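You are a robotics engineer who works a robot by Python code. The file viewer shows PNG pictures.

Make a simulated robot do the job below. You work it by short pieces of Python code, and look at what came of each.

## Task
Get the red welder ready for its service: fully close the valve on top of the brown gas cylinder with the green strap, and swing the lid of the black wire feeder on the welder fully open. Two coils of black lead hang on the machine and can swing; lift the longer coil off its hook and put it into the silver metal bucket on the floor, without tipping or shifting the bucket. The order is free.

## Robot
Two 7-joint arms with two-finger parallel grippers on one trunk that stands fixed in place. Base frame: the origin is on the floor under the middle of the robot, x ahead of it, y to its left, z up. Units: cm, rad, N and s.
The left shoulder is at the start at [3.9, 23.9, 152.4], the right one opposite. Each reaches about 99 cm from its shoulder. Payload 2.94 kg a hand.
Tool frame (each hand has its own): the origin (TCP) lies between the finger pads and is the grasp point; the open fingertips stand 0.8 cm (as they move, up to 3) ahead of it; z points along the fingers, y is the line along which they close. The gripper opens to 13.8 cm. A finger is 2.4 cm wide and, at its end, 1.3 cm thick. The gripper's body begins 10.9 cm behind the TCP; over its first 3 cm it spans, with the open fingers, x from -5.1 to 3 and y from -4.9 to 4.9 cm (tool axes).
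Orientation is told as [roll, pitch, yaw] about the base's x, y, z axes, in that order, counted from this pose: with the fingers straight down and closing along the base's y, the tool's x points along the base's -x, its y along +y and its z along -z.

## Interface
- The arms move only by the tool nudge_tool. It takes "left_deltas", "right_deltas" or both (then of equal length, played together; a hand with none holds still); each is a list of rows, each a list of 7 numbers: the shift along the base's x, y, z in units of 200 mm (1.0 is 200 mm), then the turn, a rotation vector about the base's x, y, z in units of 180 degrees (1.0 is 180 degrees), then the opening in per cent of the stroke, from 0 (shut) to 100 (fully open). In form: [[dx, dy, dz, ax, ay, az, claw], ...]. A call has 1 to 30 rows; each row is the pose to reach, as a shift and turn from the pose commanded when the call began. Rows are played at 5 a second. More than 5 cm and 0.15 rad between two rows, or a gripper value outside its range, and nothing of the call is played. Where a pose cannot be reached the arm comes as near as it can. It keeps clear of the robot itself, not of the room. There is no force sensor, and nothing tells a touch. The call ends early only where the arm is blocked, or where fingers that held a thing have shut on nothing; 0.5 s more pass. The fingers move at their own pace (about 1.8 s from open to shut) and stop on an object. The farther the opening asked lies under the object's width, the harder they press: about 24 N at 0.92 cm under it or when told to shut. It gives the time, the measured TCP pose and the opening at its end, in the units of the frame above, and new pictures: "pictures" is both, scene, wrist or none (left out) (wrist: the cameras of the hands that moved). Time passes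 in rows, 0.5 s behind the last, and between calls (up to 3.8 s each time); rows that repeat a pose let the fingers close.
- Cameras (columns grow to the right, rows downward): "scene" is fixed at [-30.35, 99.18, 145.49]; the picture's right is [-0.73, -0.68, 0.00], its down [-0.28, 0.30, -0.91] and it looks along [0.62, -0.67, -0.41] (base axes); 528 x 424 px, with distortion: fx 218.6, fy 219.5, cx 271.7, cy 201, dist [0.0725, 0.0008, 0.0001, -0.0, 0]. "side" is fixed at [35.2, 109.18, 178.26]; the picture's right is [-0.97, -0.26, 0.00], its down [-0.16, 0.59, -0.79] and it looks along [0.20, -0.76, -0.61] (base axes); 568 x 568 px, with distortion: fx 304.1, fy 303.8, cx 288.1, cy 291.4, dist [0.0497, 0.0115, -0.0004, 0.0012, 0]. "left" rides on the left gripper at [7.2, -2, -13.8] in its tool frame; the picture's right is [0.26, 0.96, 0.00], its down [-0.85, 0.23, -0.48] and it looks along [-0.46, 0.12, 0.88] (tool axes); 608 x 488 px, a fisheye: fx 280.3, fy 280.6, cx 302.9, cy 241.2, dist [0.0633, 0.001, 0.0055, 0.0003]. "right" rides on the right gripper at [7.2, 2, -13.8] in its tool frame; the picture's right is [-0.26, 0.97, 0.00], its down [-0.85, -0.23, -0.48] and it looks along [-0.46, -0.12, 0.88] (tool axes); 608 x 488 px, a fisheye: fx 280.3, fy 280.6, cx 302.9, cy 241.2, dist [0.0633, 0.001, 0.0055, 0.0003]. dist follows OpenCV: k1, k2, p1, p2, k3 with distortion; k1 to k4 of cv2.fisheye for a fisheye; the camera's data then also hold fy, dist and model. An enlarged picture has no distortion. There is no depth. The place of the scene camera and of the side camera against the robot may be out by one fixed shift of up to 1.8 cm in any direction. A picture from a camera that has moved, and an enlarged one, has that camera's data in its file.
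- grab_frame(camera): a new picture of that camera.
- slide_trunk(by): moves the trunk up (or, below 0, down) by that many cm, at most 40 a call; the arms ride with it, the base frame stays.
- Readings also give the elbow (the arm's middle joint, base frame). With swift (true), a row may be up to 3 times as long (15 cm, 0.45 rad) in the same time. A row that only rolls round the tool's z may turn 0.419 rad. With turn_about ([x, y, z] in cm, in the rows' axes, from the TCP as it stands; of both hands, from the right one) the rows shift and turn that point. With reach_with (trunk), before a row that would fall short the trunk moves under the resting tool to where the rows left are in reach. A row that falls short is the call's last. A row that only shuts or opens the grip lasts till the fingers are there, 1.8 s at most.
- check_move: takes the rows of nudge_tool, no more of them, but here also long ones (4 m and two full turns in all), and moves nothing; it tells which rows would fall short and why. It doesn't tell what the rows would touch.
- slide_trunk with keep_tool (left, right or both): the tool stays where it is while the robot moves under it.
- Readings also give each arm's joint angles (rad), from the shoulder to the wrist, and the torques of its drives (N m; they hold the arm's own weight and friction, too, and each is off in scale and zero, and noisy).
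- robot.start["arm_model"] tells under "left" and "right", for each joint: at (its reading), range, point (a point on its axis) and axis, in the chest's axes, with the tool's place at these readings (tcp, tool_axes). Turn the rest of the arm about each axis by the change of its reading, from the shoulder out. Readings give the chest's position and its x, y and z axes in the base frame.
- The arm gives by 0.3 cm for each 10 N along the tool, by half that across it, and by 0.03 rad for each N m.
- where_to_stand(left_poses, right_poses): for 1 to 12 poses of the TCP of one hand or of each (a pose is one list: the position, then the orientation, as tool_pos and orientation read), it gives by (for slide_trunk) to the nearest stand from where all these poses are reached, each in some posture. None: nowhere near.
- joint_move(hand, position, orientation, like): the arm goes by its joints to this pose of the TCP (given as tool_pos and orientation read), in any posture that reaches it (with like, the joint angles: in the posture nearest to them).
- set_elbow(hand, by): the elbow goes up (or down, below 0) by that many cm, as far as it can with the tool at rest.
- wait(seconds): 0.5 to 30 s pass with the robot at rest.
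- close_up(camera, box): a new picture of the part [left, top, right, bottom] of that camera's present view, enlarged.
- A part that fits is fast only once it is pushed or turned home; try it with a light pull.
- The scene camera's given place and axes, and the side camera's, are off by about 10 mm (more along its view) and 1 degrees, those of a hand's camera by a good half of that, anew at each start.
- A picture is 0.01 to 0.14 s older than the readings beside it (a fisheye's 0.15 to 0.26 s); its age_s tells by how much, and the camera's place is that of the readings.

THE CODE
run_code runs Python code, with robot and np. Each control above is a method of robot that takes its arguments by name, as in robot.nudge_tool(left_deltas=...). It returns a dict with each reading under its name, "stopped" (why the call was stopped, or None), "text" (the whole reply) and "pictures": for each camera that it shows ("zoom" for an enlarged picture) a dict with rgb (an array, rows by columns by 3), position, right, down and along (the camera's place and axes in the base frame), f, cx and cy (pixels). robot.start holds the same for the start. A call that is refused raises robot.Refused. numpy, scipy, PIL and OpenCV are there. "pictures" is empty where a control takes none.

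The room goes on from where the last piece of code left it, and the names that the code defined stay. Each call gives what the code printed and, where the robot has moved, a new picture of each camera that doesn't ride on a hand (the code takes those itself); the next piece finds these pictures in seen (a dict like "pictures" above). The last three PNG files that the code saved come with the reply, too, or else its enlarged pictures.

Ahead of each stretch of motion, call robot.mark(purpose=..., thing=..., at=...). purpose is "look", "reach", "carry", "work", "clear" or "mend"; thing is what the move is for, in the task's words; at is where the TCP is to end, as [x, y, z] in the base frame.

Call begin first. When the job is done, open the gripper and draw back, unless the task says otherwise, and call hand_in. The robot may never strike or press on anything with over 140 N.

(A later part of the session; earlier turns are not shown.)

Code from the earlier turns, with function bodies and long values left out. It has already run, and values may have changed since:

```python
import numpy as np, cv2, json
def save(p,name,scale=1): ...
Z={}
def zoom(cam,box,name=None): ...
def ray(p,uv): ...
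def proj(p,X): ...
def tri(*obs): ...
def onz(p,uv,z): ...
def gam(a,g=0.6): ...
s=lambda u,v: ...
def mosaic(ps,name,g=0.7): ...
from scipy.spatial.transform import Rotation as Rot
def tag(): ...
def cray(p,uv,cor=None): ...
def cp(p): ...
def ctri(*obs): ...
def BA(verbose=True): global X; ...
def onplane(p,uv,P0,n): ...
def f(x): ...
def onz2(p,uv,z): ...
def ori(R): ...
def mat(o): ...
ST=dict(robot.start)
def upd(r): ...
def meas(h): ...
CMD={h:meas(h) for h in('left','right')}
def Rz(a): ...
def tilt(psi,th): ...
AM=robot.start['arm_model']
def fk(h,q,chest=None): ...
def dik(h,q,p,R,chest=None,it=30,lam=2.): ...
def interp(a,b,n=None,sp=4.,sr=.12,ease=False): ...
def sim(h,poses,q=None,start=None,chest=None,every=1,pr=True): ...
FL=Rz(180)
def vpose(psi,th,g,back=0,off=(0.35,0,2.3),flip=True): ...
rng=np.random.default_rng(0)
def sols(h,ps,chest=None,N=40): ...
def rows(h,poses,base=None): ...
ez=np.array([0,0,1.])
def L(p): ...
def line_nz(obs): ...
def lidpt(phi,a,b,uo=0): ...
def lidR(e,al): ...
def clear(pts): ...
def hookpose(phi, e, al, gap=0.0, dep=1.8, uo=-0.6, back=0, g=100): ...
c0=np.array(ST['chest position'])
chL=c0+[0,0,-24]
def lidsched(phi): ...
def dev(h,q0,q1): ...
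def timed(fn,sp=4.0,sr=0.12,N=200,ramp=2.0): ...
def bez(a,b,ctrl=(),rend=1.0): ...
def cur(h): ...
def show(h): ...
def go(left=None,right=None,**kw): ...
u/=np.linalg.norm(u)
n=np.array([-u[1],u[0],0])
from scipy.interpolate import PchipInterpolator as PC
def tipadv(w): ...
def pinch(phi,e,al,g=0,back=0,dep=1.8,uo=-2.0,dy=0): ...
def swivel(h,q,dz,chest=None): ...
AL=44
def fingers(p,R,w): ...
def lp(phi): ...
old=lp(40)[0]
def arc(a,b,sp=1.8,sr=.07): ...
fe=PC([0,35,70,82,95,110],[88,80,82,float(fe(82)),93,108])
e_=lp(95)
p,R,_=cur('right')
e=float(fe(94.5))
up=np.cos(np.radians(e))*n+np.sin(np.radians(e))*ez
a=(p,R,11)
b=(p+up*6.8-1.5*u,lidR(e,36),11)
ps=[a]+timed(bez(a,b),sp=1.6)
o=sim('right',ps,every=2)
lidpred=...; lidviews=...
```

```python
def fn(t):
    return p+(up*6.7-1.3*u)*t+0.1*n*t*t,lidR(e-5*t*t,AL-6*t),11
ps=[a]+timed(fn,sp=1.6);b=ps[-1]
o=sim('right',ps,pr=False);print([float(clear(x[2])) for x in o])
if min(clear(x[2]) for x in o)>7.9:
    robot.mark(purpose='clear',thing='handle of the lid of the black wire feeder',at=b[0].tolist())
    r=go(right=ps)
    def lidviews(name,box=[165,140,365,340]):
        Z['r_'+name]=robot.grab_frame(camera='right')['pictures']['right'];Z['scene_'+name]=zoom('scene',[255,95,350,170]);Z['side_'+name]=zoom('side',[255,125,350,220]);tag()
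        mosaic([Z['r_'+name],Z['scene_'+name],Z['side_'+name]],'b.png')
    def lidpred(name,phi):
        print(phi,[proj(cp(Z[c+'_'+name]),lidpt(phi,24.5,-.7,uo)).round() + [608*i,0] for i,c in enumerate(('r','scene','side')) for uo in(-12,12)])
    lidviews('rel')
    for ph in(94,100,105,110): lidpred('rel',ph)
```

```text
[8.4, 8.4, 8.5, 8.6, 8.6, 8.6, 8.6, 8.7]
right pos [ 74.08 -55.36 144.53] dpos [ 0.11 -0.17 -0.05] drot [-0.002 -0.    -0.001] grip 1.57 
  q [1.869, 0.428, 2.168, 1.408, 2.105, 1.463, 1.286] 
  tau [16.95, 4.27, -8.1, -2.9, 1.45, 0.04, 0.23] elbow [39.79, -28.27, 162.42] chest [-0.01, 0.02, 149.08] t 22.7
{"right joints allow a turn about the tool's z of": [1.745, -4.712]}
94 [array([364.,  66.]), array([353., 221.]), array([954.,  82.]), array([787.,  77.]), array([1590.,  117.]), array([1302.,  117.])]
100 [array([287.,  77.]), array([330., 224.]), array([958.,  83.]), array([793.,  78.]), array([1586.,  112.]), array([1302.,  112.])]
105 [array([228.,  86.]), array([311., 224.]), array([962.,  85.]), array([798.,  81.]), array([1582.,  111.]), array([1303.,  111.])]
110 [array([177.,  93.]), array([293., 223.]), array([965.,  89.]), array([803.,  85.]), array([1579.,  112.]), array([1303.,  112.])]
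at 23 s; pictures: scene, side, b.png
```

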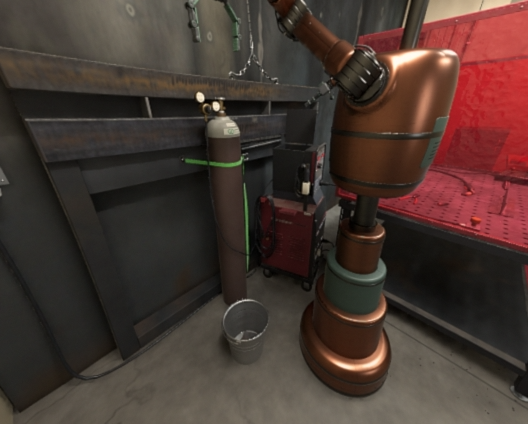

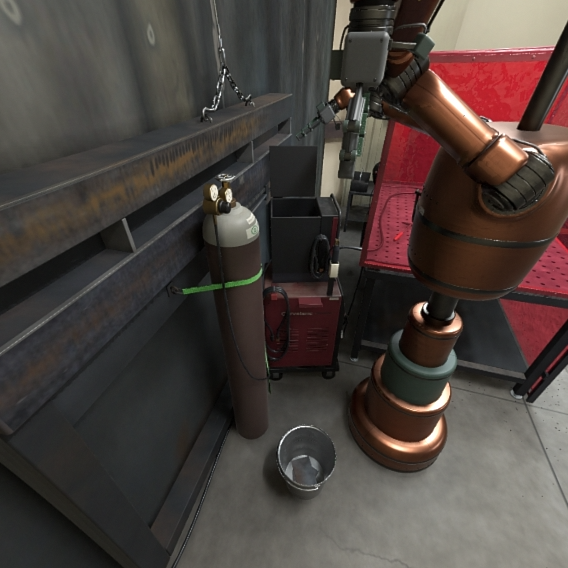

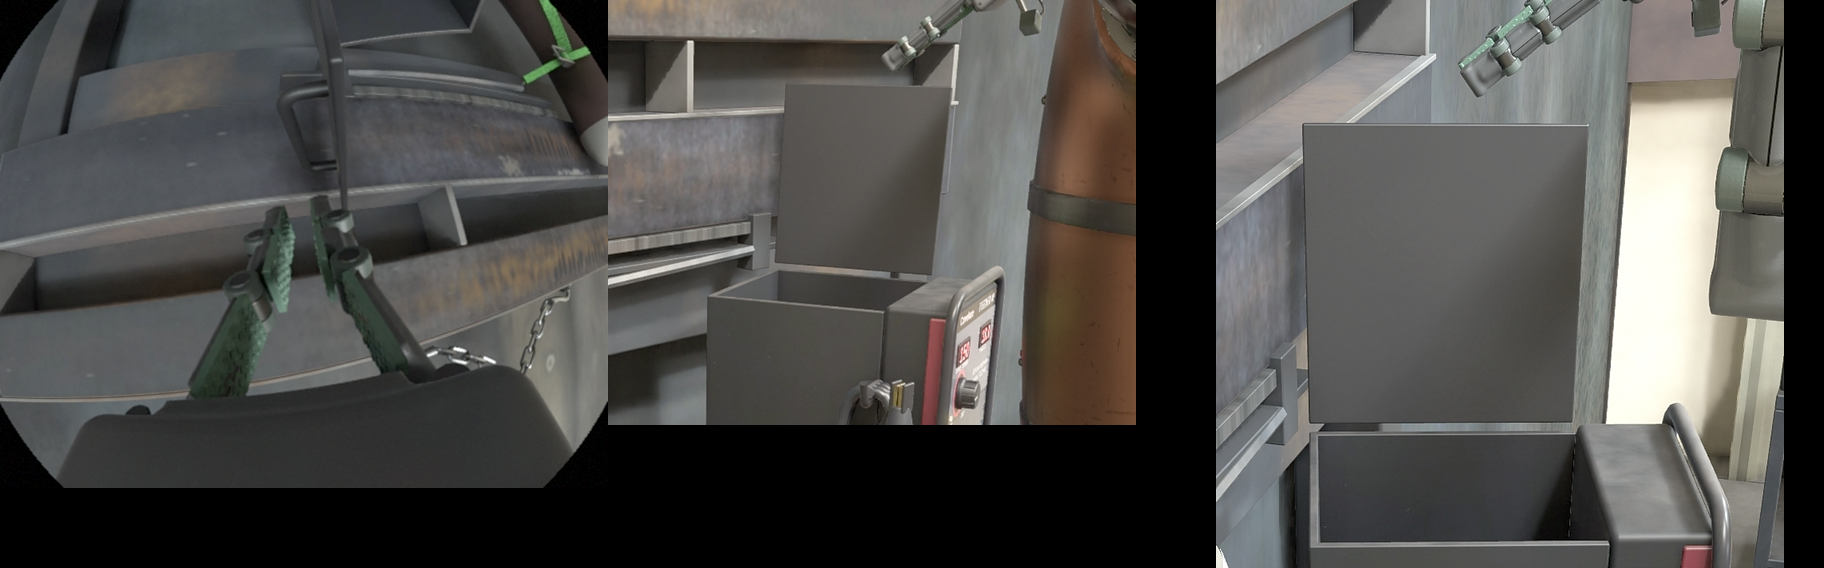

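```python
rr,cr,sr_=Z['r_rel'],Z['scene_rel'],Z['side_rel']
t1=ctri((rr,(345,62)),(cr,(343,87)),(sr_,(372,126)));t2=ctri((cr,(178,84)),(sr_,(88,125)));b1=ctri((cr,(324,274)),(sr_,(357,422)));b2=ctri((cr,(168,263)),(sr_,(94,422)))
for t in(t1,t2,b1,b2):print(t,L(t[0]))
print('top',line_nz([(rr,(345,62)),(rr,(348,150)),(cr,(343,87)),(cr,(178,84)),(sr_,(372,126)),(sr_,(88,125))]),'bot',line_nz([(cr,(324,274)),(cr,(168,263)),(sr_,(357,422)),(sr_,(94,422))]))
HO=np.array([-0.5,0.0])
for ph in(94,95,96):print(ph,L(lidpt(ph,24.7,-.8)),L(lidpt(ph,0,-.8)))
def push(phi,off=0,e=45,al=52,uo=-5,r=21):
    R=lidR(e,al);c=lidpt(phi,r,-.8-off,uo);N=np.sin(np.radians(phi))*n-np.cos(np.radians(phi))*ez
    tips=np.array([R@[x,y,2.8-.35] for x in(-.85,.85) for y in(-.85,.85)]);k=np.argmin(tips@N)
    return c+.35*N-tips[k],R,0
for e,al in((45,52),(55,50),(35,50),(50,42)):
    ps=[push(ph,0,e,al) for ph in(90,95,100,105,110,115)];o=sim('right',ps,pr=False)
    print(e,al,[float(clear(x[2])) for x in o],o[0][0].round(2),o[-1][0].round(2),robot.check_move(right_deltas=rows('right',ps))['text'][:100])
```

```text
(array([ 65.62, -54.15, 139.83]), [0.13, 0.15, 0.24]) [-11.75  -1.8   24.91]
(array([ 87.97, -46.32, 139.79]), [0.15, 0.15]) [11.92 -1.25 24.87]
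(array([ 64.48, -51.34, 115.49]), [0.02, 0.02]) [-11.97   1.23   0.57]
(array([ 87.63, -45.04, 115.06]), [0.11, 0.11]) [12.    0.07  0.14]
top (array([-1.83, 24.84]), array([-0.02,  0.02, -0.07,  0.12,  0.  , -0.05])) bot (array([0.22, 0.24]), array([-0.17,  0.17,  0.06, -0.06]))
94 [-0.   -1.46 25.19] [-0.    0.26  0.55]
95 [-0.   -1.9  25.17] [-0.    0.25  0.57]
96 [-0.   -2.34 25.15] [0.   0.24 0.58]
45 52 [13.4, 13.4, 13.4, 13.4, 13.3, 13.3] [ 1.76 -0.26  2.06  1.97  2.57  1.    0.81] [ 1.66 -0.03  2.04  1.74  2.57  1.    0.77] every row is in reach
55 50 [13.3, 13.3, 13.4, 13.4, 13.3, 13.2] [ 1.82 -0.15  2.09  1.94  2.43  1.13  0.89] [1.72 0.08 2.08 1.69 2.42 1.11 0.87] every row is in reach
35 50 [13.2, 13.3, 13.3, 13.3, 13.3, 13.3] [ 1.67 -0.34  2.04  1.99  2.82  0.93  0.63] [ 1.58 -0.11  2.02  1.77  2.83  0.94  0.59] every row is in reach
50 42 [11.3, 11.5, 11.7, 11.9, 12.0, 12.1] [ 1.79 -0.15  2.16  1.98  2.68  1.2   0.68] [1.68 0.08 2.13 1.73 2.65 1.18 0.66] every row is in reach
at 23 s; pictures: scene, side
```

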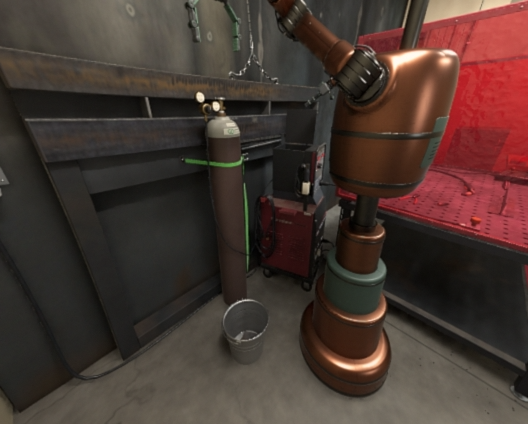

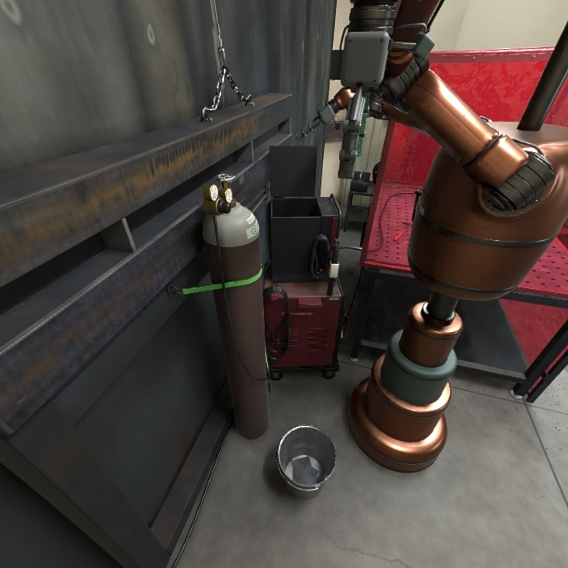

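```python
HO=np.array([-0.35,-0.15])
pu=lambda ph,off=0: push(ph,off,52,50,-3,21.5)
a=cur('right');b=pu(95,0.8)
ps=timed(bez(a,b,[a[0]+n*9+[0,0,1.0],b[0]+n*2.5+[0,0,1]]),sp=2.5,sr=.1)
for p,R,g in ps:
    F=np.array([L(q) for q in fingers(p,R,1.5)]);F=F[F[:,2]<26.0]
    print(None if not len(F) else round(float(min(F[:,1]-(0.25-F[:,2]*0.084))),1),end=' ')
o=sim('right',ps,pr=False);print(min(float(clear(x[2])) for x in o))
def wrench(h,d):
    t,Rc,pts,ax=fk(h,ST[h+'_joint angles']);J=np.cross(ax,t+2*Rc[:,2]-pts)/100;W=np.array([.3,.3,.5,.5,1,1,1])
    return np.linalg.lstsq(J*W[:,None],np.array(d)*W,rcond=None)[0].round(1)
robot.mark(purpose='reach',thing='lid of the black wire feeder',at=b[0].tolist())
r=go(right=ps);tau0=np.array(ST['right_joint torques'])
def pushto(ph):
    r=go(right=timed(bez(cur('right'),pu(ph)),sp=.9,ramp=1))
    d=L(meas('right')[0])-L(CMD['right'][0]);F=wrench('right',np.array(ST['right_joint torques'])-tau0);print('>>',ph,'lag',d,'F',F);return d,F
robot.mark(purpose='work',thing='lid of the black wire feeder',at=pu(105)[0].tolist())
pushto(97.5);lidviews('pu');lidpred('pu',95);lidpred('pu',97.5)
```

```text
None None None 2.9 1.2 1.6 1.4 0.8 0.2 -0.2 9.1
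right pos [ 72.07 -48.41 138.1 ] dpos [ 0.08 -0.    0.02] drot [0.003 0.001 0.006] grip 0.0 
  q [1.789, -0.15, 2.068, 1.876, 2.464, 1.084, 0.892] 
  tau [15.54, 8.82, -10.79, 0.65, 1.31, -0.53, 0.21] elbow [38.64, -9.47, 153.39] chest [0.11, -0.03, 149.17] t 25.1
{"right joints allow a turn about the tool's z of": [2.443, -4.712]}
right pos [ 72.47 -49.98 137.97] dpos [-0.05  0.09  0.02] drot [0.004 0.001 0.007] grip 0.0 
  q [1.784, -0.101, 2.075, 1.833, 2.456, 1.077, 0.876] 
  tau [15.89, 13.04, -12.45, 1.08, 1.57, -1.33, 0.13] elbow [39.3, -10.81, 154.05] chest [0.05, 0.08, 149.13] t 26.3
{"right joints allow a turn about the tool's z of": [2.443, -4.538]}
>> 97.5 lag [-0.03  0.1   0.02] F [ 1.3 -4.1  1.2]
95 [array([178., 171.]), array([306., 294.]), array([954.,  89.]), array([788.,  85.]), array([1588.,  128.]), array([1303.,  127.])]
97.5 [array([161., 161.]), array([298., 289.]), array([956.,  90.]), array([791.,  85.]), array([1586.,  126.]), array([1303.,  125.])]
at 26 s; pictures: scene, side, b.png
```

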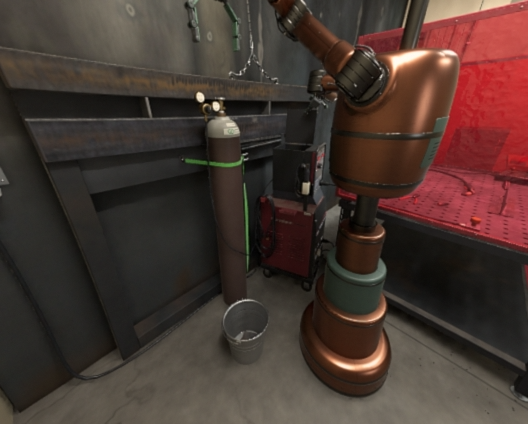

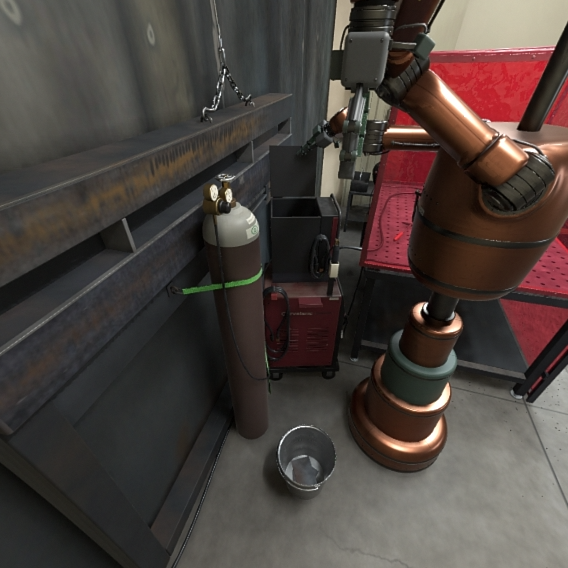

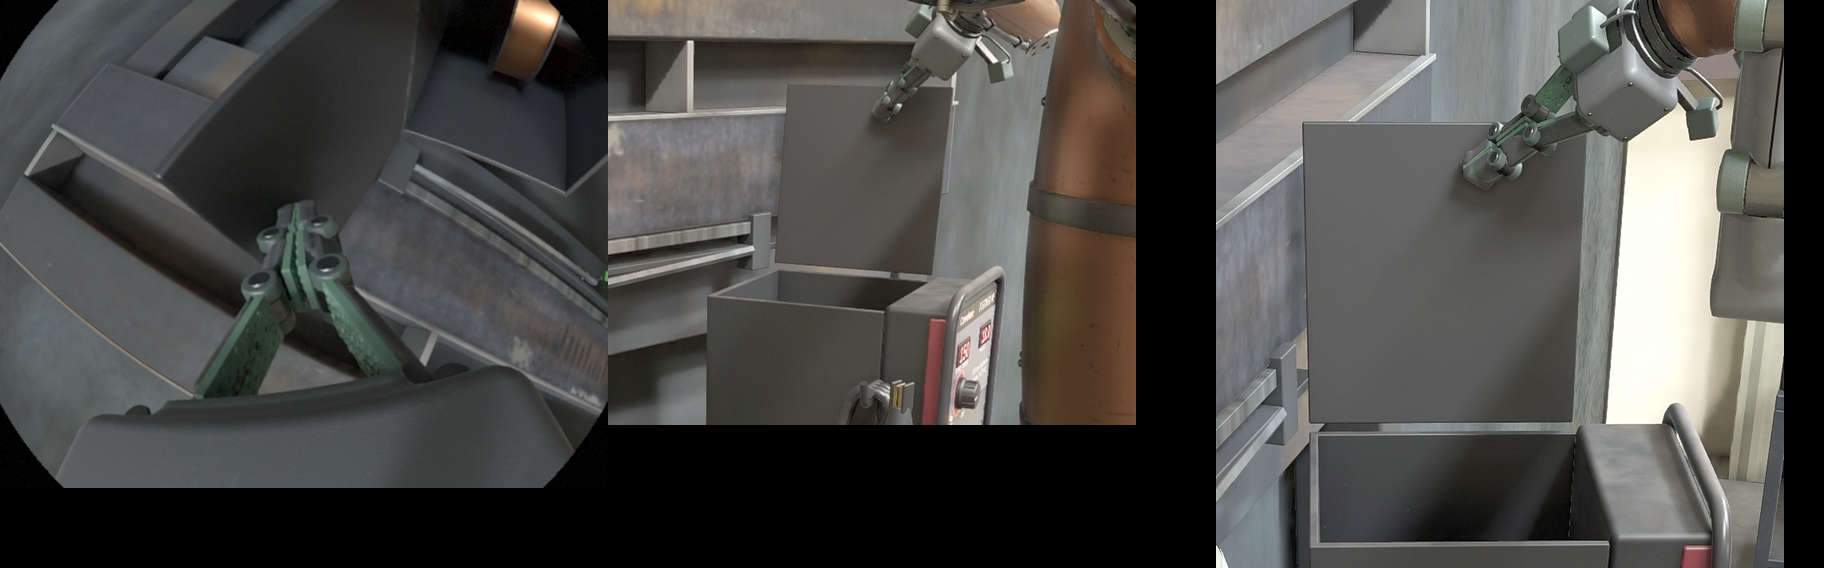

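```python
for ph in(100.5,103,105.5,108,110.5,113):
    d,F=pushto(ph)
    if d[1]>0.3 or -F@n>11: break
lidviews('pv');lidpred('pv',ph-2.5);lidpred('pv',ph)
```

```text
right pos [ 72.41 -50.21 137.91] dpos [-0.47  0.94  0.09] drot [0.011 0.007 0.014] grip 0.0 
  q [1.778, -0.082, 2.075, 1.815, 2.445, 1.087, 0.88] 
  tau [16.1, 21.46, -15.05, 0.11, 2.45, -4.76, -0.03] elbow [39.4, -11.61, 153.89] chest [-0.08, 0.29, 149.04] t 27.5
{"right joints allow a turn about the tool's z of": [2.443, -4.538]}
>> 100.5 lag [-0.16  1.04  0.09] F [ 15.5 -19.9  -0.4]
98.0 [array([160., 168.]), array([297., 292.]), array([956.,  90.]), array([791.,  85.]), array([1586.,  126.]), array([1303.,  125.])]
100.5 [array([146., 159.]), array([289., 286.]), array([958.,  91.]), array([794.,  86.]), array([1584.,  124.]), array([1303.,  124.])]
at 27 s; pictures: scene, side, b.png
```

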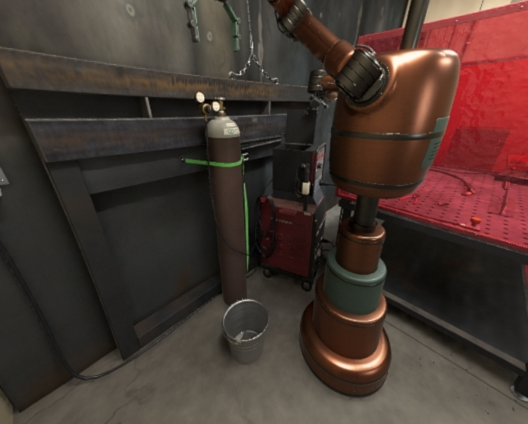

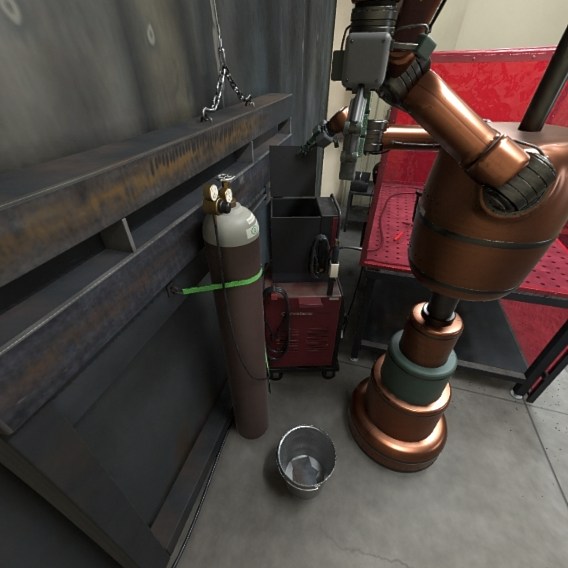

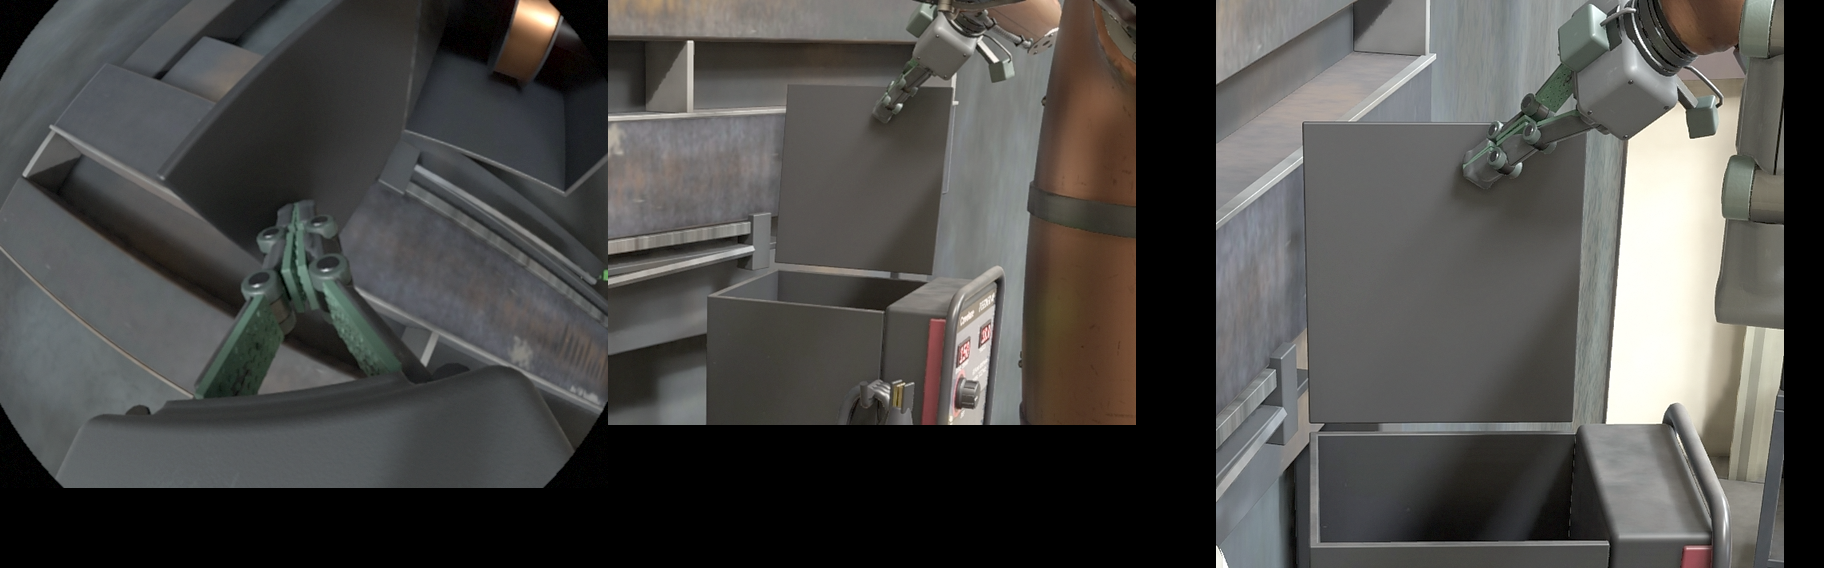

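```python
qv=np.array([2.02,0.28,2.4,1.05,1.72,1.59,-1.84])
Gc=X['tie']-4*u-[0,0,1.2];yaw=np.degrees(np.arctan2(u[1],u[0]))
for dz in(-28,-34,-40):
    for th in(15,22,30):
        ch_=c0+[0,0,dz];Rg=tilt(yaw,th)@FL;G=Gc-1.1*Rg[:,2]
        Rb=tilt(40,th)@FL
        ps=[(np.array([55,10,150.+dz]),tilt(0,35)@FL,0),(G+[0,0,8],Rg,0),(G,Rg,0),(G+[0,0,3]+8*n,Rg,0),(np.array([50,10,90.]),tilt(30,th)@FL,0),(np.array([44,41,90.]),Rb,0),(np.array([44,41,60.]),Rb,0)]
        o=sim('left',ps,q=qv,chest=ch_,pr=False)
        print(dz,th,[float(round(x[1],1)) for x in o],o[2][0].round(2),o[2][2][3].round(),o[4][0].round(2),o[-1][0].round(2))
for pk in[(np.array([62,-42,168.]),lidR(85,65),0),(np.array([66,-42,166.]),lidR(80,58),0),(np.array([60,-45,166.]),lidR(85,72),0)]:
    a=cur('right');ps=timed(bez(a,pk,[a[0]+n*7+[0,0,3]]))
    o=sim('right',ps,every=30);print(min(float(clear(x[2])) for x in o),robot.check_move(right_deltas=rows('right',ps))['text'][:100])
```

```text
-28 15 [6.0, 1.9, 1.4, 4.3, 14.1, 0.0, 0.0] [ 1.77 -0.37  2.54  0.67  0.95  0.97  0.49] [ 35.   2. 121.] [ 2.12 -0.37  2.54  1.77  1.41  1.21 -0.36] [ 1.28 -0.32  2.53  1.8   2.62  0.81 -1.18]
-28 22 [6.0, 3.8, 3.1, 6.5, 16.5, 0.0, 0.7] [ 1.74 -0.37  2.54  0.57  0.79  0.93  0.65] [ 35.   2. 119.] [ 2.13 -0.37  2.54  1.79  1.44  1.15 -0.38] [ 1.25 -0.37  2.54  1.79  2.83  0.76 -1.3 ]
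-28 30 [6.0, 5.7, 4.6, 8.8, 19.3, 2.1, 4.2] [ 1.67 -0.37  2.54  0.41  0.54  0.92  0.88] [ 35.   3. 118.] [ 2.14 -0.37  2.54  1.8   1.47  1.09 -0.4 ] [ 1.26 -0.37  2.54  1.77  2.83  0.69 -1.29]
-34 15 [6.0, 1.8, 1.9, 4.3, 12.9, 0.0, 0.0] [ 1.88 -0.37  2.54  0.74  1.    1.06  0.44] [ 34.   1. 118.] [ 2.28 -0.37  2.54  1.86  1.35  1.26 -0.37] [ 1.4  -0.35  2.53  1.96  2.56  0.9  -1.18]
-34 22 [6.0, 3.8, 3.7, 6.6, 15.3, 0.2, 1.4] [ 1.86 -0.37  2.54  0.65  0.87  1.01  0.58] [ 34.   1. 117.] [ 2.29 -0.37  2.54  1.89  1.38  1.21 -0.4 ] [ 1.36 -0.37  2.54  1.95  2.73  0.88 -1.26]
-34 30 [6.0, 5.9, 5.5, 9.1, 18.0, 2.0, 3.9] [ 1.8  -0.37  2.54  0.5   0.65  0.99  0.79] [ 34.   2. 116.] [ 2.3  -0.37  2.54  1.92  1.43  1.14 -0.45] [ 1.34 -0.37  2.54  1.93  2.83  0.85 -1.33]
-40 15 [6.0, 1.1, 1.9, 3.8, 11.3, 0.0, 0.0] [ 2.   -0.37  2.54  0.82  1.04  1.13  0.39] [ 33.  -0. 116.] [ 2.42 -0.37  2.54  1.92  1.28  1.3  -0.35] [ 1.52 -0.35  2.53  2.1   2.48  0.97 -1.17]
-40 22 [6.0, 3.3, 3.9, 6.1, 13.6, 0.6, 1.7] [ 1.98 -0.37  2.54  0.74  0.93  1.09  0.5 ] [ 33.   0. 115.] [ 2.44 -0.37  2.54  1.94  1.3   1.24 -0.39] [ 1.48 -0.37  2.54  2.1   2.64  0.96 -1.25]
-40 30 [6.0, 5.5, 5.9, 8.8, 16.3, 2.8, 4.0] [ 1.94 -0.37  2.54  0.6   0.76  1.05  0.68] [ 33.   1. 114.] [ 2.46 -0.37  2.54  1.98  1.35  1.18 -0.44] [ 1.43 -0.37  2.54  2.09  2.82  0.97 -1.36]
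0 [ 1.8  -0.07  2.07  1.8   2.39  1.08  0.92] err 0.0 elb [ 39. -11. 155.] wr [ 54. -44. 154.]
10 [2.31 0.24 1.8  1.36 1.36 1.74 1.71] err 0.0 elb [ 32. -17. 177.] wr [ 51. -43. 191.]
12.0 every row is in reach
0 [ 1.8  -0.07  2.07  1.81  2.39  1.08  0.92] err 0.0 elb [ 39. -11. 155.] wr [ 53. -44. 155.]
9 [2.28 0.18 1.85 1.46 1.51 1.59 1.64] err 0.0 elb [ 33. -15. 175.] wr [ 52. -43. 187.]
12.3 every row is in reach
0 [ 1.79 -0.07  2.07  1.8   2.39  1.07  0.92] err 0.0 elb [ 39. -11. 155.] wr [ 54. -44. 154.]
10 [2.27 0.28 1.77 1.31 1.27 1.78 1.68] err 0.0 elb [ 33. -19. 176.] wr [ 52. -45. 190.]
11.5 every row is in reach
at 27 s; pictures: scene, side
```

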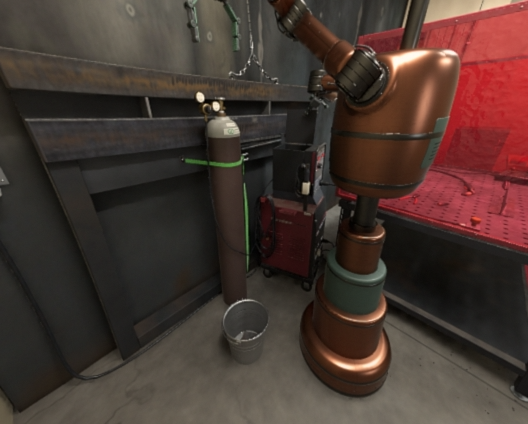

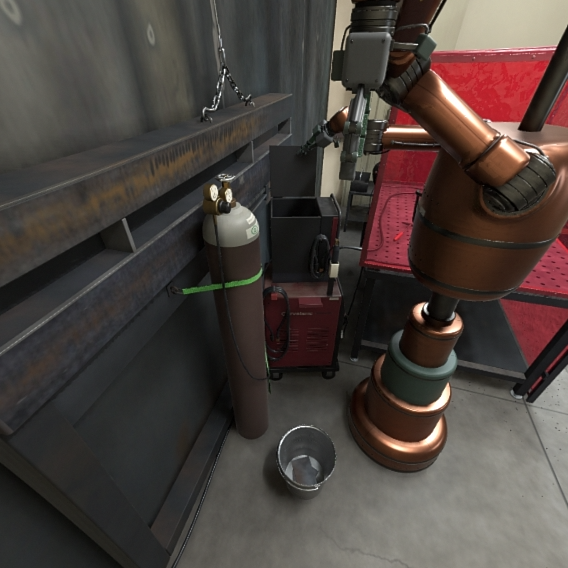

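```python
a=cur('right');pk=(np.array([62,-38,157.]),lidR(80,64),100)
f_=bez(a,pk,[a[0]+n*8+[0,0,4]])
def fn(t):
    p,R,g=f_(t);return p,R,float(np.clip((t-.3)/.6,0,1)*100)
ps=timed(fn,sp=3.5)
o=sim('right',ps,every=30);cl=min(float(clear(x[2])) for x in o);t=robot.check_move(right_deltas=rows('right',ps))['text'];print(cl,t)
if cl>9 and t.startswith('every'):
    robot.mark(purpose='clear',thing='lid of the black wire feeder',at=pk[0].tolist())
    r=go(right=ps);lidviews('done')
q0=np.array(ST['left_joint angles'])
# fast batched FK
def fkb(h,Q):
    m=AM[h];N=len(Q);R=np.tile(np.eye(3),(N,1,1));t=np.zeros((N,3))
    for i in range(7):
        p=np.array(m['point'][i]);a=np.array(m['axis'][i]);a=a/np.linalg.norm(a)
        Ri=Rot.from_rotvec(a[None]*(Q[:,i:i+1]-m['at'][i])).as_matrix()
        t=t+np.einsum('nij,nj->ni',R,p-Ri@p);R=R@Ri
    return R@np.array(m['tcp'])+t+c0,R@np.array(m['tool_axes']).T
def devb(q0,Q):
    a=fkb('left',q0[None])[0];b=fkb('left',Q)[0];D=np.zeros(len(Q));S=np.zeros(len(Q))
    for t in np.linspace(0,1,13)[1:-1]:
        p=fkb('left',q0+(Q-q0)*t)[0];k=np.clip(((p-a)*(b-a)).sum(1)/((b-a)**2).sum(1),0,1)
        D=np.maximum(D,np.linalg.norm(p-a-k[:,None]*(b-a),axis=1));S=np.maximum(S,np.minimum(a[:,2],b[:,2])-p[:,2])
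    return D,S
Q=rng.uniform([0,-.35,-2,.3,-2.8,-1.95,-2.9],[2.9,1.6,0.3,2.3,2.8,-.2,2.9],(600000,7))
p,R=fkb('left',Q);m=(p[:,0]>45)&(p[:,0]<75)&(p[:,1]>5)&(p[:,1]<55)&(p[:,2]>150)&(p[:,2]<185)&(R[:,2,2]<.3)
Q,p,R=Q[m],p[m],R[m];D,S=devb(q0,Q)
for i in np.argsort(D+3*np.maximum(0,S-4))[:10]: print(Q[i].round(2),p[i].round(),R[i][:,2].round(2),D[i].round(1),S[i].round(1))
```

```text
0 [ 1.8  -0.07  2.07  1.8   2.4   1.08  0.92] err 0.0 elb [ 39. -11. 155.] wr [ 53. -44. 154.]
9 [ 2.27 -0.04  1.9   1.78  1.48  1.53  1.53] err 0.0 elb [ 32.  -8. 171.] wr [ 50. -38. 180.]
13.0 every row is in reach
right pos [ 61.96 -37.92 156.9 ] dpos [-0.04  0.08 -0.1 ] drot [ 0.001 -0.001 -0.002] grip 13.81 
  q [2.269, -0.051, 1.89, 1.799, 1.487, 1.534, 1.52] 
  tau [14.19, 7.85, -8.26, -3.68, 1.28, -0.43, 0.19] elbow [32.17, -7.43, 171.15] chest [0.15, 0.05, 149.08] t 30.0
{"right joints allow a turn about the tool's z of": [1.396, -4.538]}
[ 0.49 -0.33  0.13  2.07 -0.52 -0.6  -1.28] [ 66.  28. 150.] [0.94 0.23 0.27] 23.6 0.0
[ 0.64 -0.29  0.29  2.06 -0.2  -0.74 -1.55] [ 70.  30. 152.] [0.96 0.14 0.24] 24.4 0.0
[ 0.52 -0.16  0.17  1.98 -0.31 -0.58 -0.42] [ 70.  31. 150.] [0.94 0.16 0.29] 24.7 0.0
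[ 0.59 -0.17  0.1   1.96 -0.42 -0.76 -1.79] [ 72.  26. 151.] [0.97 0.14 0.17] 28.6 0.0
[ 0.38 -0.11  0.18  2.29 -1.03 -0.86  2.26] [ 50.  47. 154.] [0.64 0.71 0.29] 28.7 0.0
[ 0.55 -0.22  0.29  1.96 -1.69 -1.03 -2.16] [ 50.  47. 151.] [0.27 0.94 0.19] 28.8 0.0
[ 0.49 -0.11  0.05  2.19 -0.65 -0.85  1.63] [ 62.  34. 154.] [0.9  0.35 0.26] 29.1 0.0
[ 0.55 -0.3   0.15  2.29 -1.3  -1.02 -0.97] [ 47.  43. 155.] [0.54 0.83 0.16] 29.3 0.0
[ 0.41  0.08  0.04  2.13 -0.42 -0.72  2.03] [ 65.  34. 152.] [0.94 0.19 0.28] 29.4 0.0
[ 0.5  -0.27 -0.13  2.14 -0.27 -0.79 -1.  ] [ 66.  12. 154.] [ 0.96 -0.14  0.26] 29.4 0.0
at 30 s; pictures: scene, side, b.png
```

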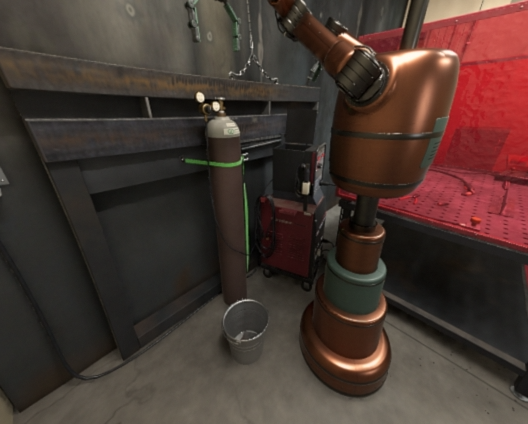

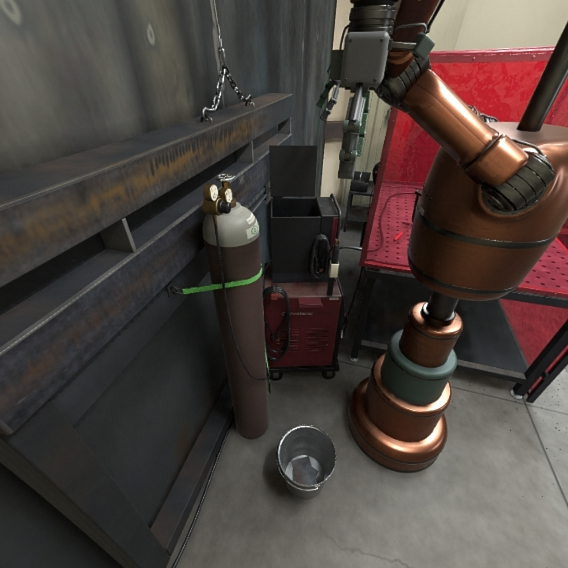

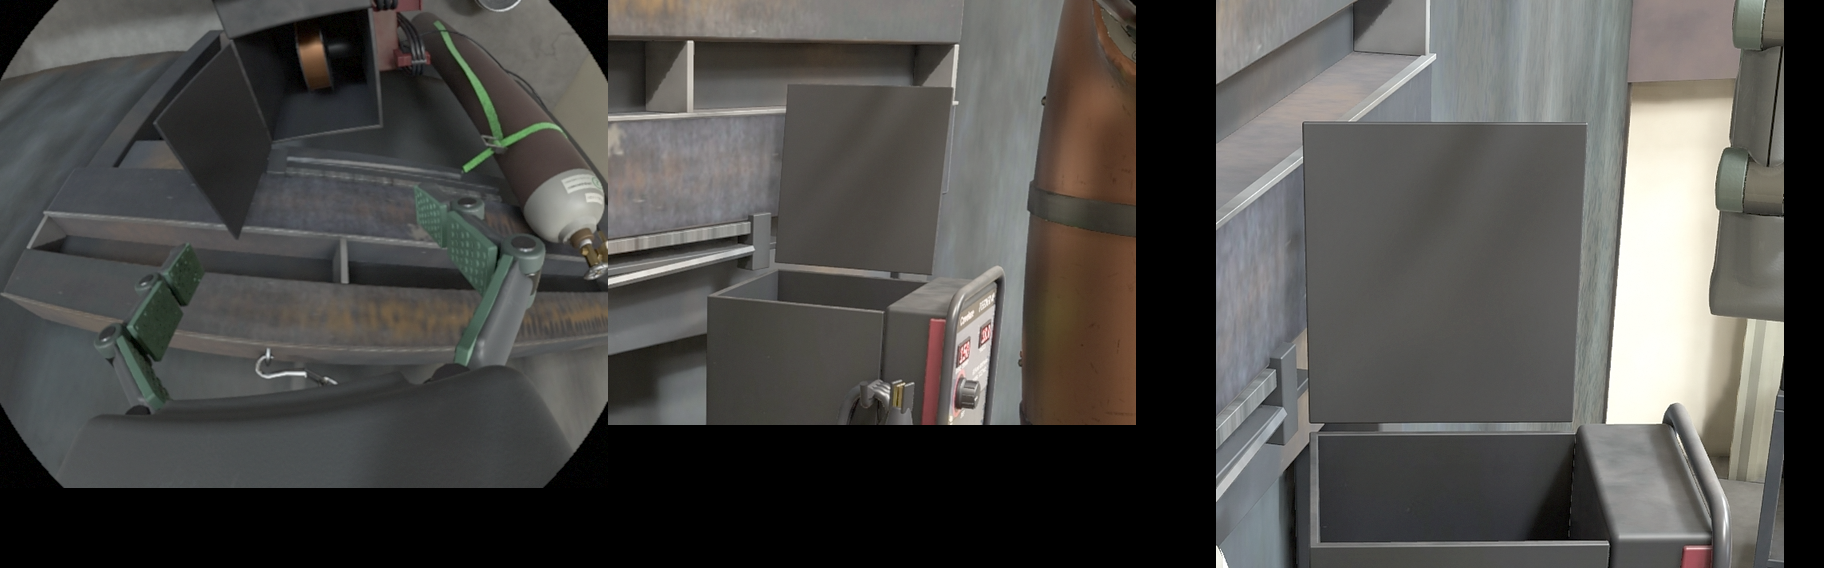

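```python
for tp,psi,th in(([65,22,161],20,50),([64,25,160],10,60),([66,18,162],35,50),([63,28,158],0,70)):
    tp=np.array(tp,float);R=tilt(psi,th)
    for like in([1.9,.9,-1.5,1.6,1.2,-1.4,1.4],[1.3,.5,-.6,1.7,.5,-1.6,.8]):
        q1,e=dik('left',like,tp,R,it=100)
        o=sim('left',[vpose(62,42,62,6,flip=False)]+[vpose(x,42,62,flip=False) for x in(62,0,-66,0,62)],q=q1,pr=False)
        print(tp,psi,th,q1.round(2),round(e,2),fk('left',q1)[2][3].round(),dev('left',q0,q1),[float(round(x[1],1)) for x in o],o[1][0].round(2))
```

```text
[ 65.  22. 161.] 20 50 [ 2.    1.15 -1.44  1.99  1.25 -1.58  1.58] 0.0 [ 29.  46. 171.] (np.float64(82.3), np.float64(0.0)) [0.0, 0.0, 0.0, 0.0, 0.0, 0.0] [ 1.86  0.45 -1.63  0.86  1.31 -1.72  1.78]
[ 65.  22. 161.] 20 50 [ 1.54  0.94 -0.82  1.95  0.97 -1.97  1.39] 0.01 [ 36.  44. 158.] (np.float64(70.7), np.float64(0.0)) [0.0, 0.0, 0.0, 0.0, 0.0, 0.0] [ 1.73  0.41 -1.3   0.82  0.98 -1.84  1.7 ]
[ 64.  25. 160.] 10 60 [ 1.9   1.36 -1.46  2.21  1.   -1.37  1.53] 0.0 [ 24.  52. 168.] (np.float64(79.6), np.float64(0.0)) [0.0, 0.0, 0.0, 0.0, 0.0, 0.0] [ 1.85  0.45 -1.61  0.86  1.29 -1.73  1.78]
[ 64.  25. 160.] 10 60 [ 1.19  0.84 -0.45  2.13  0.62 -1.97  1.05] 0.0 [ 36.  45. 147.] (np.float64(60.2), np.float64(0.0)) [0.0, 0.0, 0.0, 0.0, 0.0, 0.0] [ 1.72  0.4  -1.26  0.81  0.95 -1.85  1.69]
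[ 66.  18. 162.] 35 50 [ 2.06  0.91 -1.48  1.78  1.3  -1.79  1.78] 0.0 [ 33.  38. 173.] (np.float64(84.1), np.float64(0.0)) [0.0, 0.0, 0.0, 0.0, 0.0, 0.0] [ 1.86  0.45 -1.63  0.86  1.31 -1.72  1.78]
[ 66.  18. 162.] 35 50 [ 1.85  0.86 -1.2   1.76  1.13 -1.97  1.71] 0.0 [ 36.  38. 167.] (np.float64(78.8), np.float64(0.0)) [0.0, 0.0, 0.0, 0.0, 0.0, 0.0] [ 1.77  0.43 -1.4   0.84  1.09 -1.81  1.73]
[ 63.  28. 158.] 0 70 [ 1.73  1.58 -1.49  2.35  0.66 -1.07  1.53] 0.0 [ 18.  57. 164.] (np.float64(75.6), np.float64(0.0)) [0.0, 0.0, 0.0, 0.0, 0.0, 0.0] [ 1.83  0.45 -1.57  0.86  1.25 -1.74  1.77]
[ 63.  28. 158.] 0 70 [ 0.9   0.86 -0.25  2.29  0.51 -1.71  0.84] 0.0 [ 31.  48. 139.] (np.float64(53.2), np.float64(0.0)) [0.0, 0.0, 0.0, 0.0, 0.0, 0.0] [ 1.71  0.4  -1.24  0.81  0.92 -1.86  1.68]
at 30 s; pictures: none, as the robot has not moved
```

```python
tp=np.array([63,22,162.]);R=tilt(20,52)
q1,e=dik('left',[1.7,1.0,-1.05,2.0,1.05,-1.8,1.45],tp,R,it=100);print(q1.round(2),e)
robot.mark(purpose='reach',thing='valve on top of the brown gas cylinder',at=vpose(60,42,62,flip=False)[0].tolist())
try:
    r=upd(robot.joint_move(hand='left',position=tp.tolist(),orientation=ori(R).tolist(),like=q1.tolist()));print(r['text']);CMD['left']=(tp,R);show('left')
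except robot.Refused as ex: print('refused',ex)
```

```text
[ 1.7   1.08 -1.01  2.04  1.1  -1.86  1.51] 0.0007583106537666905
refused it found no way there; nothing moved
at 30 s; pictures: scene, side
```

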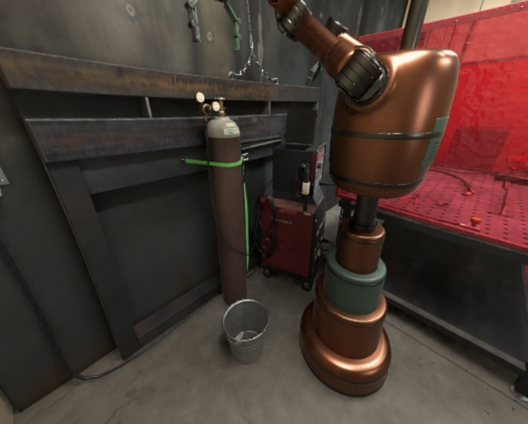

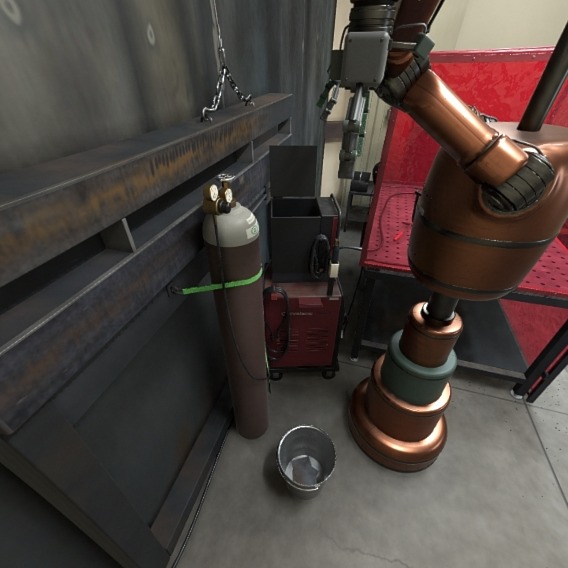

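```python
from scipy.optimize import differential_evolution
tgt=vpose(55,42,62,7,flip=False)
def cost(QT,q0=q0):
    Q=np.atleast_2d(QT.T);p,R=fkb('left',Q);D,S=devb(q0,Q)
    ang=Rot.from_matrix(R@tgt[1].T).magnitude()
    return np.linalg.norm(p-CMD['left'][0],axis=1)+np.linalg.norm(p-tgt[0],axis=1)+15*ang+20*np.maximum(0,D-18.3)+20*np.maximum(0,S-3)+10*np.maximum(0,p[:,0]-63)+3*np.abs(Q[:,6]-q0[6])
for j6 in(-.25,-.5):
  for j3 in(0.6,0.1):
    r_=differential_evolution(cost,list(zip([0,-.3,-2,.3,-1.5,-1.95,-2.5],[2.9,1.6,j3,2.35,1.5,j6,2.5])),vectorized=True,updating='deferred',popsize=30,maxiter=150,seed=1,polish=False)
    q=r_.x;p,R,pts,_=fk('left',q);print(q.round(2),round(r_.fun),p.round(),R[:,2].round(2),pts[3].round(),dev('left',q0,q))
    o=sim('left',[tgt]+[vpose(x,42,62,flip=False) for x in(60,30,0,-30,-64,-30,0,30,60)],q=q,pr=False);print('   ',[float(round(x[1],1)) for x in o],o[1][0].round(2),o[3][0].round(2),o[5][0].round(2))
```

```text
[ 0.93 -0.29  0.6   2.35 -1.5  -0.47  0.38] 98 [ 33.  50. 172.] [0.11 0.82 0.56] [ 31.  11. 128.] (np.float64(18.4), np.float64(1.6))
    [0.0, 0.0, 0.0, 0.0, 0.0, 0.0, 0.0, 0.0, 0.0, 0.0] [ 1.67 -0.12  0.72  0.45 -1.14 -1.67  1.11] [ 1.5  -0.24  0.85  1.28 -0.67 -1.65 -0.28] [ 1.64  0.26  0.98  0.64 -0.02 -1.91 -1.15]
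[ 1.19  1.15  0.1   1.51 -1.37 -1.6   0.11] 154 [ 21.  64. 194.] [-0.61  0.72  0.32] [ 28.  53. 153.] (np.float64(18.4), np.float64(0.0))
    [0.0, 0.0, 0.0, 0.0, 0.0, 0.0, 0.0, 0.0, 0.0, 0.0] [ 1.66 -0.11  0.68  0.45 -1.1  -1.68  1.11] [ 1.48 -0.23  0.81  1.29 -0.63 -1.66 -0.26] [ 1.62  0.26  0.94  0.65  0.02 -1.92 -1.14]
[ 0.98 -0.3   0.6   2.35 -1.5  -0.52  0.32] 98 [ 32.  50. 172.] [0.1  0.85 0.52] [ 32.  11. 129.] (np.float64(18.3), np.float64(1.5))
    [0.0, 0.0, 0.0, 0.0, 0.0, 0.0, 0.0, 0.0, 0.0, 0.0] [ 1.67 -0.12  0.73  0.45 -1.15 -1.67  1.11] [ 1.5  -0.25  0.86  1.28 -0.67 -1.65 -0.28] [ 1.64  0.26  0.98  0.63 -0.03 -1.91 -1.15]
[ 1.09  1.2   0.1   1.45 -1.39 -1.59  0.49] 153 [ 23.  66. 193.] [-0.64  0.66  0.39] [ 26.  55. 151.] (np.float64(18.4), np.float64(0.0))
    [0.0, 0.0, 0.0, 0.0, 0.0, 0.0, 0.0, 0.0, 0.0, 0.0] [ 1.65 -0.1   0.59  0.46 -1.02 -1.7   1.12] [ 1.43 -0.2   0.71  1.3  -0.56 -1.7  -0.22] [ 1.59  0.27  0.85  0.67  0.12 -1.93 -1.1 ]
at 30 s; pictures: none, as the robot has not moved
```

```python
cands=[]
for tp,psi,th in(([63,22,160],25,58),([62,25,157],25,75),([61,27,155],25,90),([60,29,153],30,102)):
    tp=np.array(tp,float);R=tilt(psi,th)
    for like in([1.0,.5,-.5,2.1,.2,-1.5,1.0],[.9,-.2,.3,2.1,-.7,-1.3,.3]):
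        q1,e=dik('left',like,tp,R,it=100)
        o=sim('left',[tgt]+[vpose(x,42,62,flip=False) for x in(60,30,0,-30,-64,-30,0,30,60,30,0,-30)],q=q1,pr=False)
        Rg=tilt(yaw,25);G=Gc-1.1*Rg[:,2];Rb=tilt(30,25)
        ps=[(np.array([62,15,130.]),tilt(0,40),0),(G+[0,0,8],Rg,0),(G,Rg,0),(G+[0,0,3]+8*n,Rg,0),(np.array([50,10,90.]),tilt(20,25),0),(np.array([44,41,90.]),Rb,0),(np.array([44,41,60.]),Rb,0)]
        o2=sim('left',ps,q=o[-1][0],chest=chL,pr=False)
        ok=e<.1 and max(x[1] for x in o+o2)<.2
        print(tp,psi,th,q1.round(2),round(e,2),dev('left',q0,q1),max(float(round(x[1],1)) for x in o),[float(round(x[1],1)) for x in o2],o[9][0].round(2),ok)
        if ok:cands.append((tp,R,q1))
for tp,R,q1 in cands:
    try:
        r=upd(robot.joint_move(hand='left',position=tp.tolist(),orientation=ori(R).tolist(),like=q1.tolist()));print(r['text']);CMD['left']=(tp,R);show('left');break
    except robot.Refused as ex: print('refused',tp,ex)
```

```text
[ 63.  22. 160.] 25 58 [ 1.6   1.01 -1.    2.1   0.9  -1.97  1.59] 0.0 (np.float64(73.2), np.float64(0.0)) 0.0 [0.0, 0.0, 0.0, 0.0, 0.0, 0.0, 0.0] [ 1.74  0.45 -1.33  0.89  1.03 -1.82  1.71] True
[ 63.  22. 160.] 25 58 [ 1.3  -0.25  0.23  1.77 -0.85 -1.95  0.09] 0.0 (np.float64(44.9), np.float64(0.0)) 0.0 [5.1, 0.0, 0.0, 0.0, 0.0, 0.0, 0.0] [ 1.62 -0.07  0.42  0.48 -0.86 -1.74  1.14] False
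[ 62.  25. 157.] 25 75 [ 0.97  0.25 -0.32  2.1  -0.45 -1.97  0.56] 0.0 (np.float64(49.1), np.float64(0.0)) 0.0 [0.0, 0.0, 0.0, 0.0, 0.0, 0.0, 0.0] [ 1.58 -0.01  0.12  0.52 -0.57 -1.81  1.18] True
[ 62.  25. 157.] 25 75 [ 0.99 -0.29  0.08  2.03 -0.87 -1.62  0.08] 0.0 (np.float64(39.3), np.float64(0.0)) 0.0 [5.1, 0.0, 0.0, 0.0, 0.0, 0.0, 0.0] [ 1.63 -0.08  0.46  0.47 -0.89 -1.73  1.13] False
[ 61.  27. 155.] 25 90 [ 0.86  0.72 -0.68  2.24 -0.38 -1.84  1.07] 0.0 (np.float64(54.3), np.float64(0.0)) 0.0 [0.0, 0.0, 0.0, 0.0, 0.0, 0.0, 0.0] [ 1.58  0.    0.07  0.53 -0.51 -1.82  1.19] True
[ 61.  27. 155.] 25 90 [ 0.7  -0.32 -0.01  2.15 -0.88 -1.23  0.12] 0.0 (np.float64(33.6), np.float64(0.0)) 0.0 [5.1, 0.0, 0.0, 0.0, 0.0, 0.0, 0.0] [ 1.64 -0.09  0.54  0.47 -0.97 -1.71  1.12] False
[ 60.  29. 153.] 30 102 [ 0.73  0.74 -0.74  2.17 -0.7  -1.71  1.15] 0.0 (np.float64(52.3), np.float64(0.0)) 0.0 [0.0, 0.0, 0.0, 0.0, 0.0, 0.0, 0.0] [ 1.57  0.01  0.05  0.54 -0.49 -1.82  1.19] True
[ 60.  29. 153.] 30 102 [ 0.48 -0.33 -0.03  2.11 -1.07 -0.84  0.34] 0.0 (np.float64(29.1), np.float64(0.0)) 0.0 [5.1, 0.0, 0.0, 0.0, 0.0, 0.0, 0.0] [ 1.64 -0.09  0.57  0.46 -1.   -1.71  1.12] False
refused [ 63.  22. 160.] it found no way there; nothing moved
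refused [ 62.  25. 157.] it found no way there; nothing moved
refused [ 61.  27. 155.] it found no way there; nothing moved
refused [ 60.  29. 153.] it found no way there; nothing moved
at 30 s; pictures: scene, side
```

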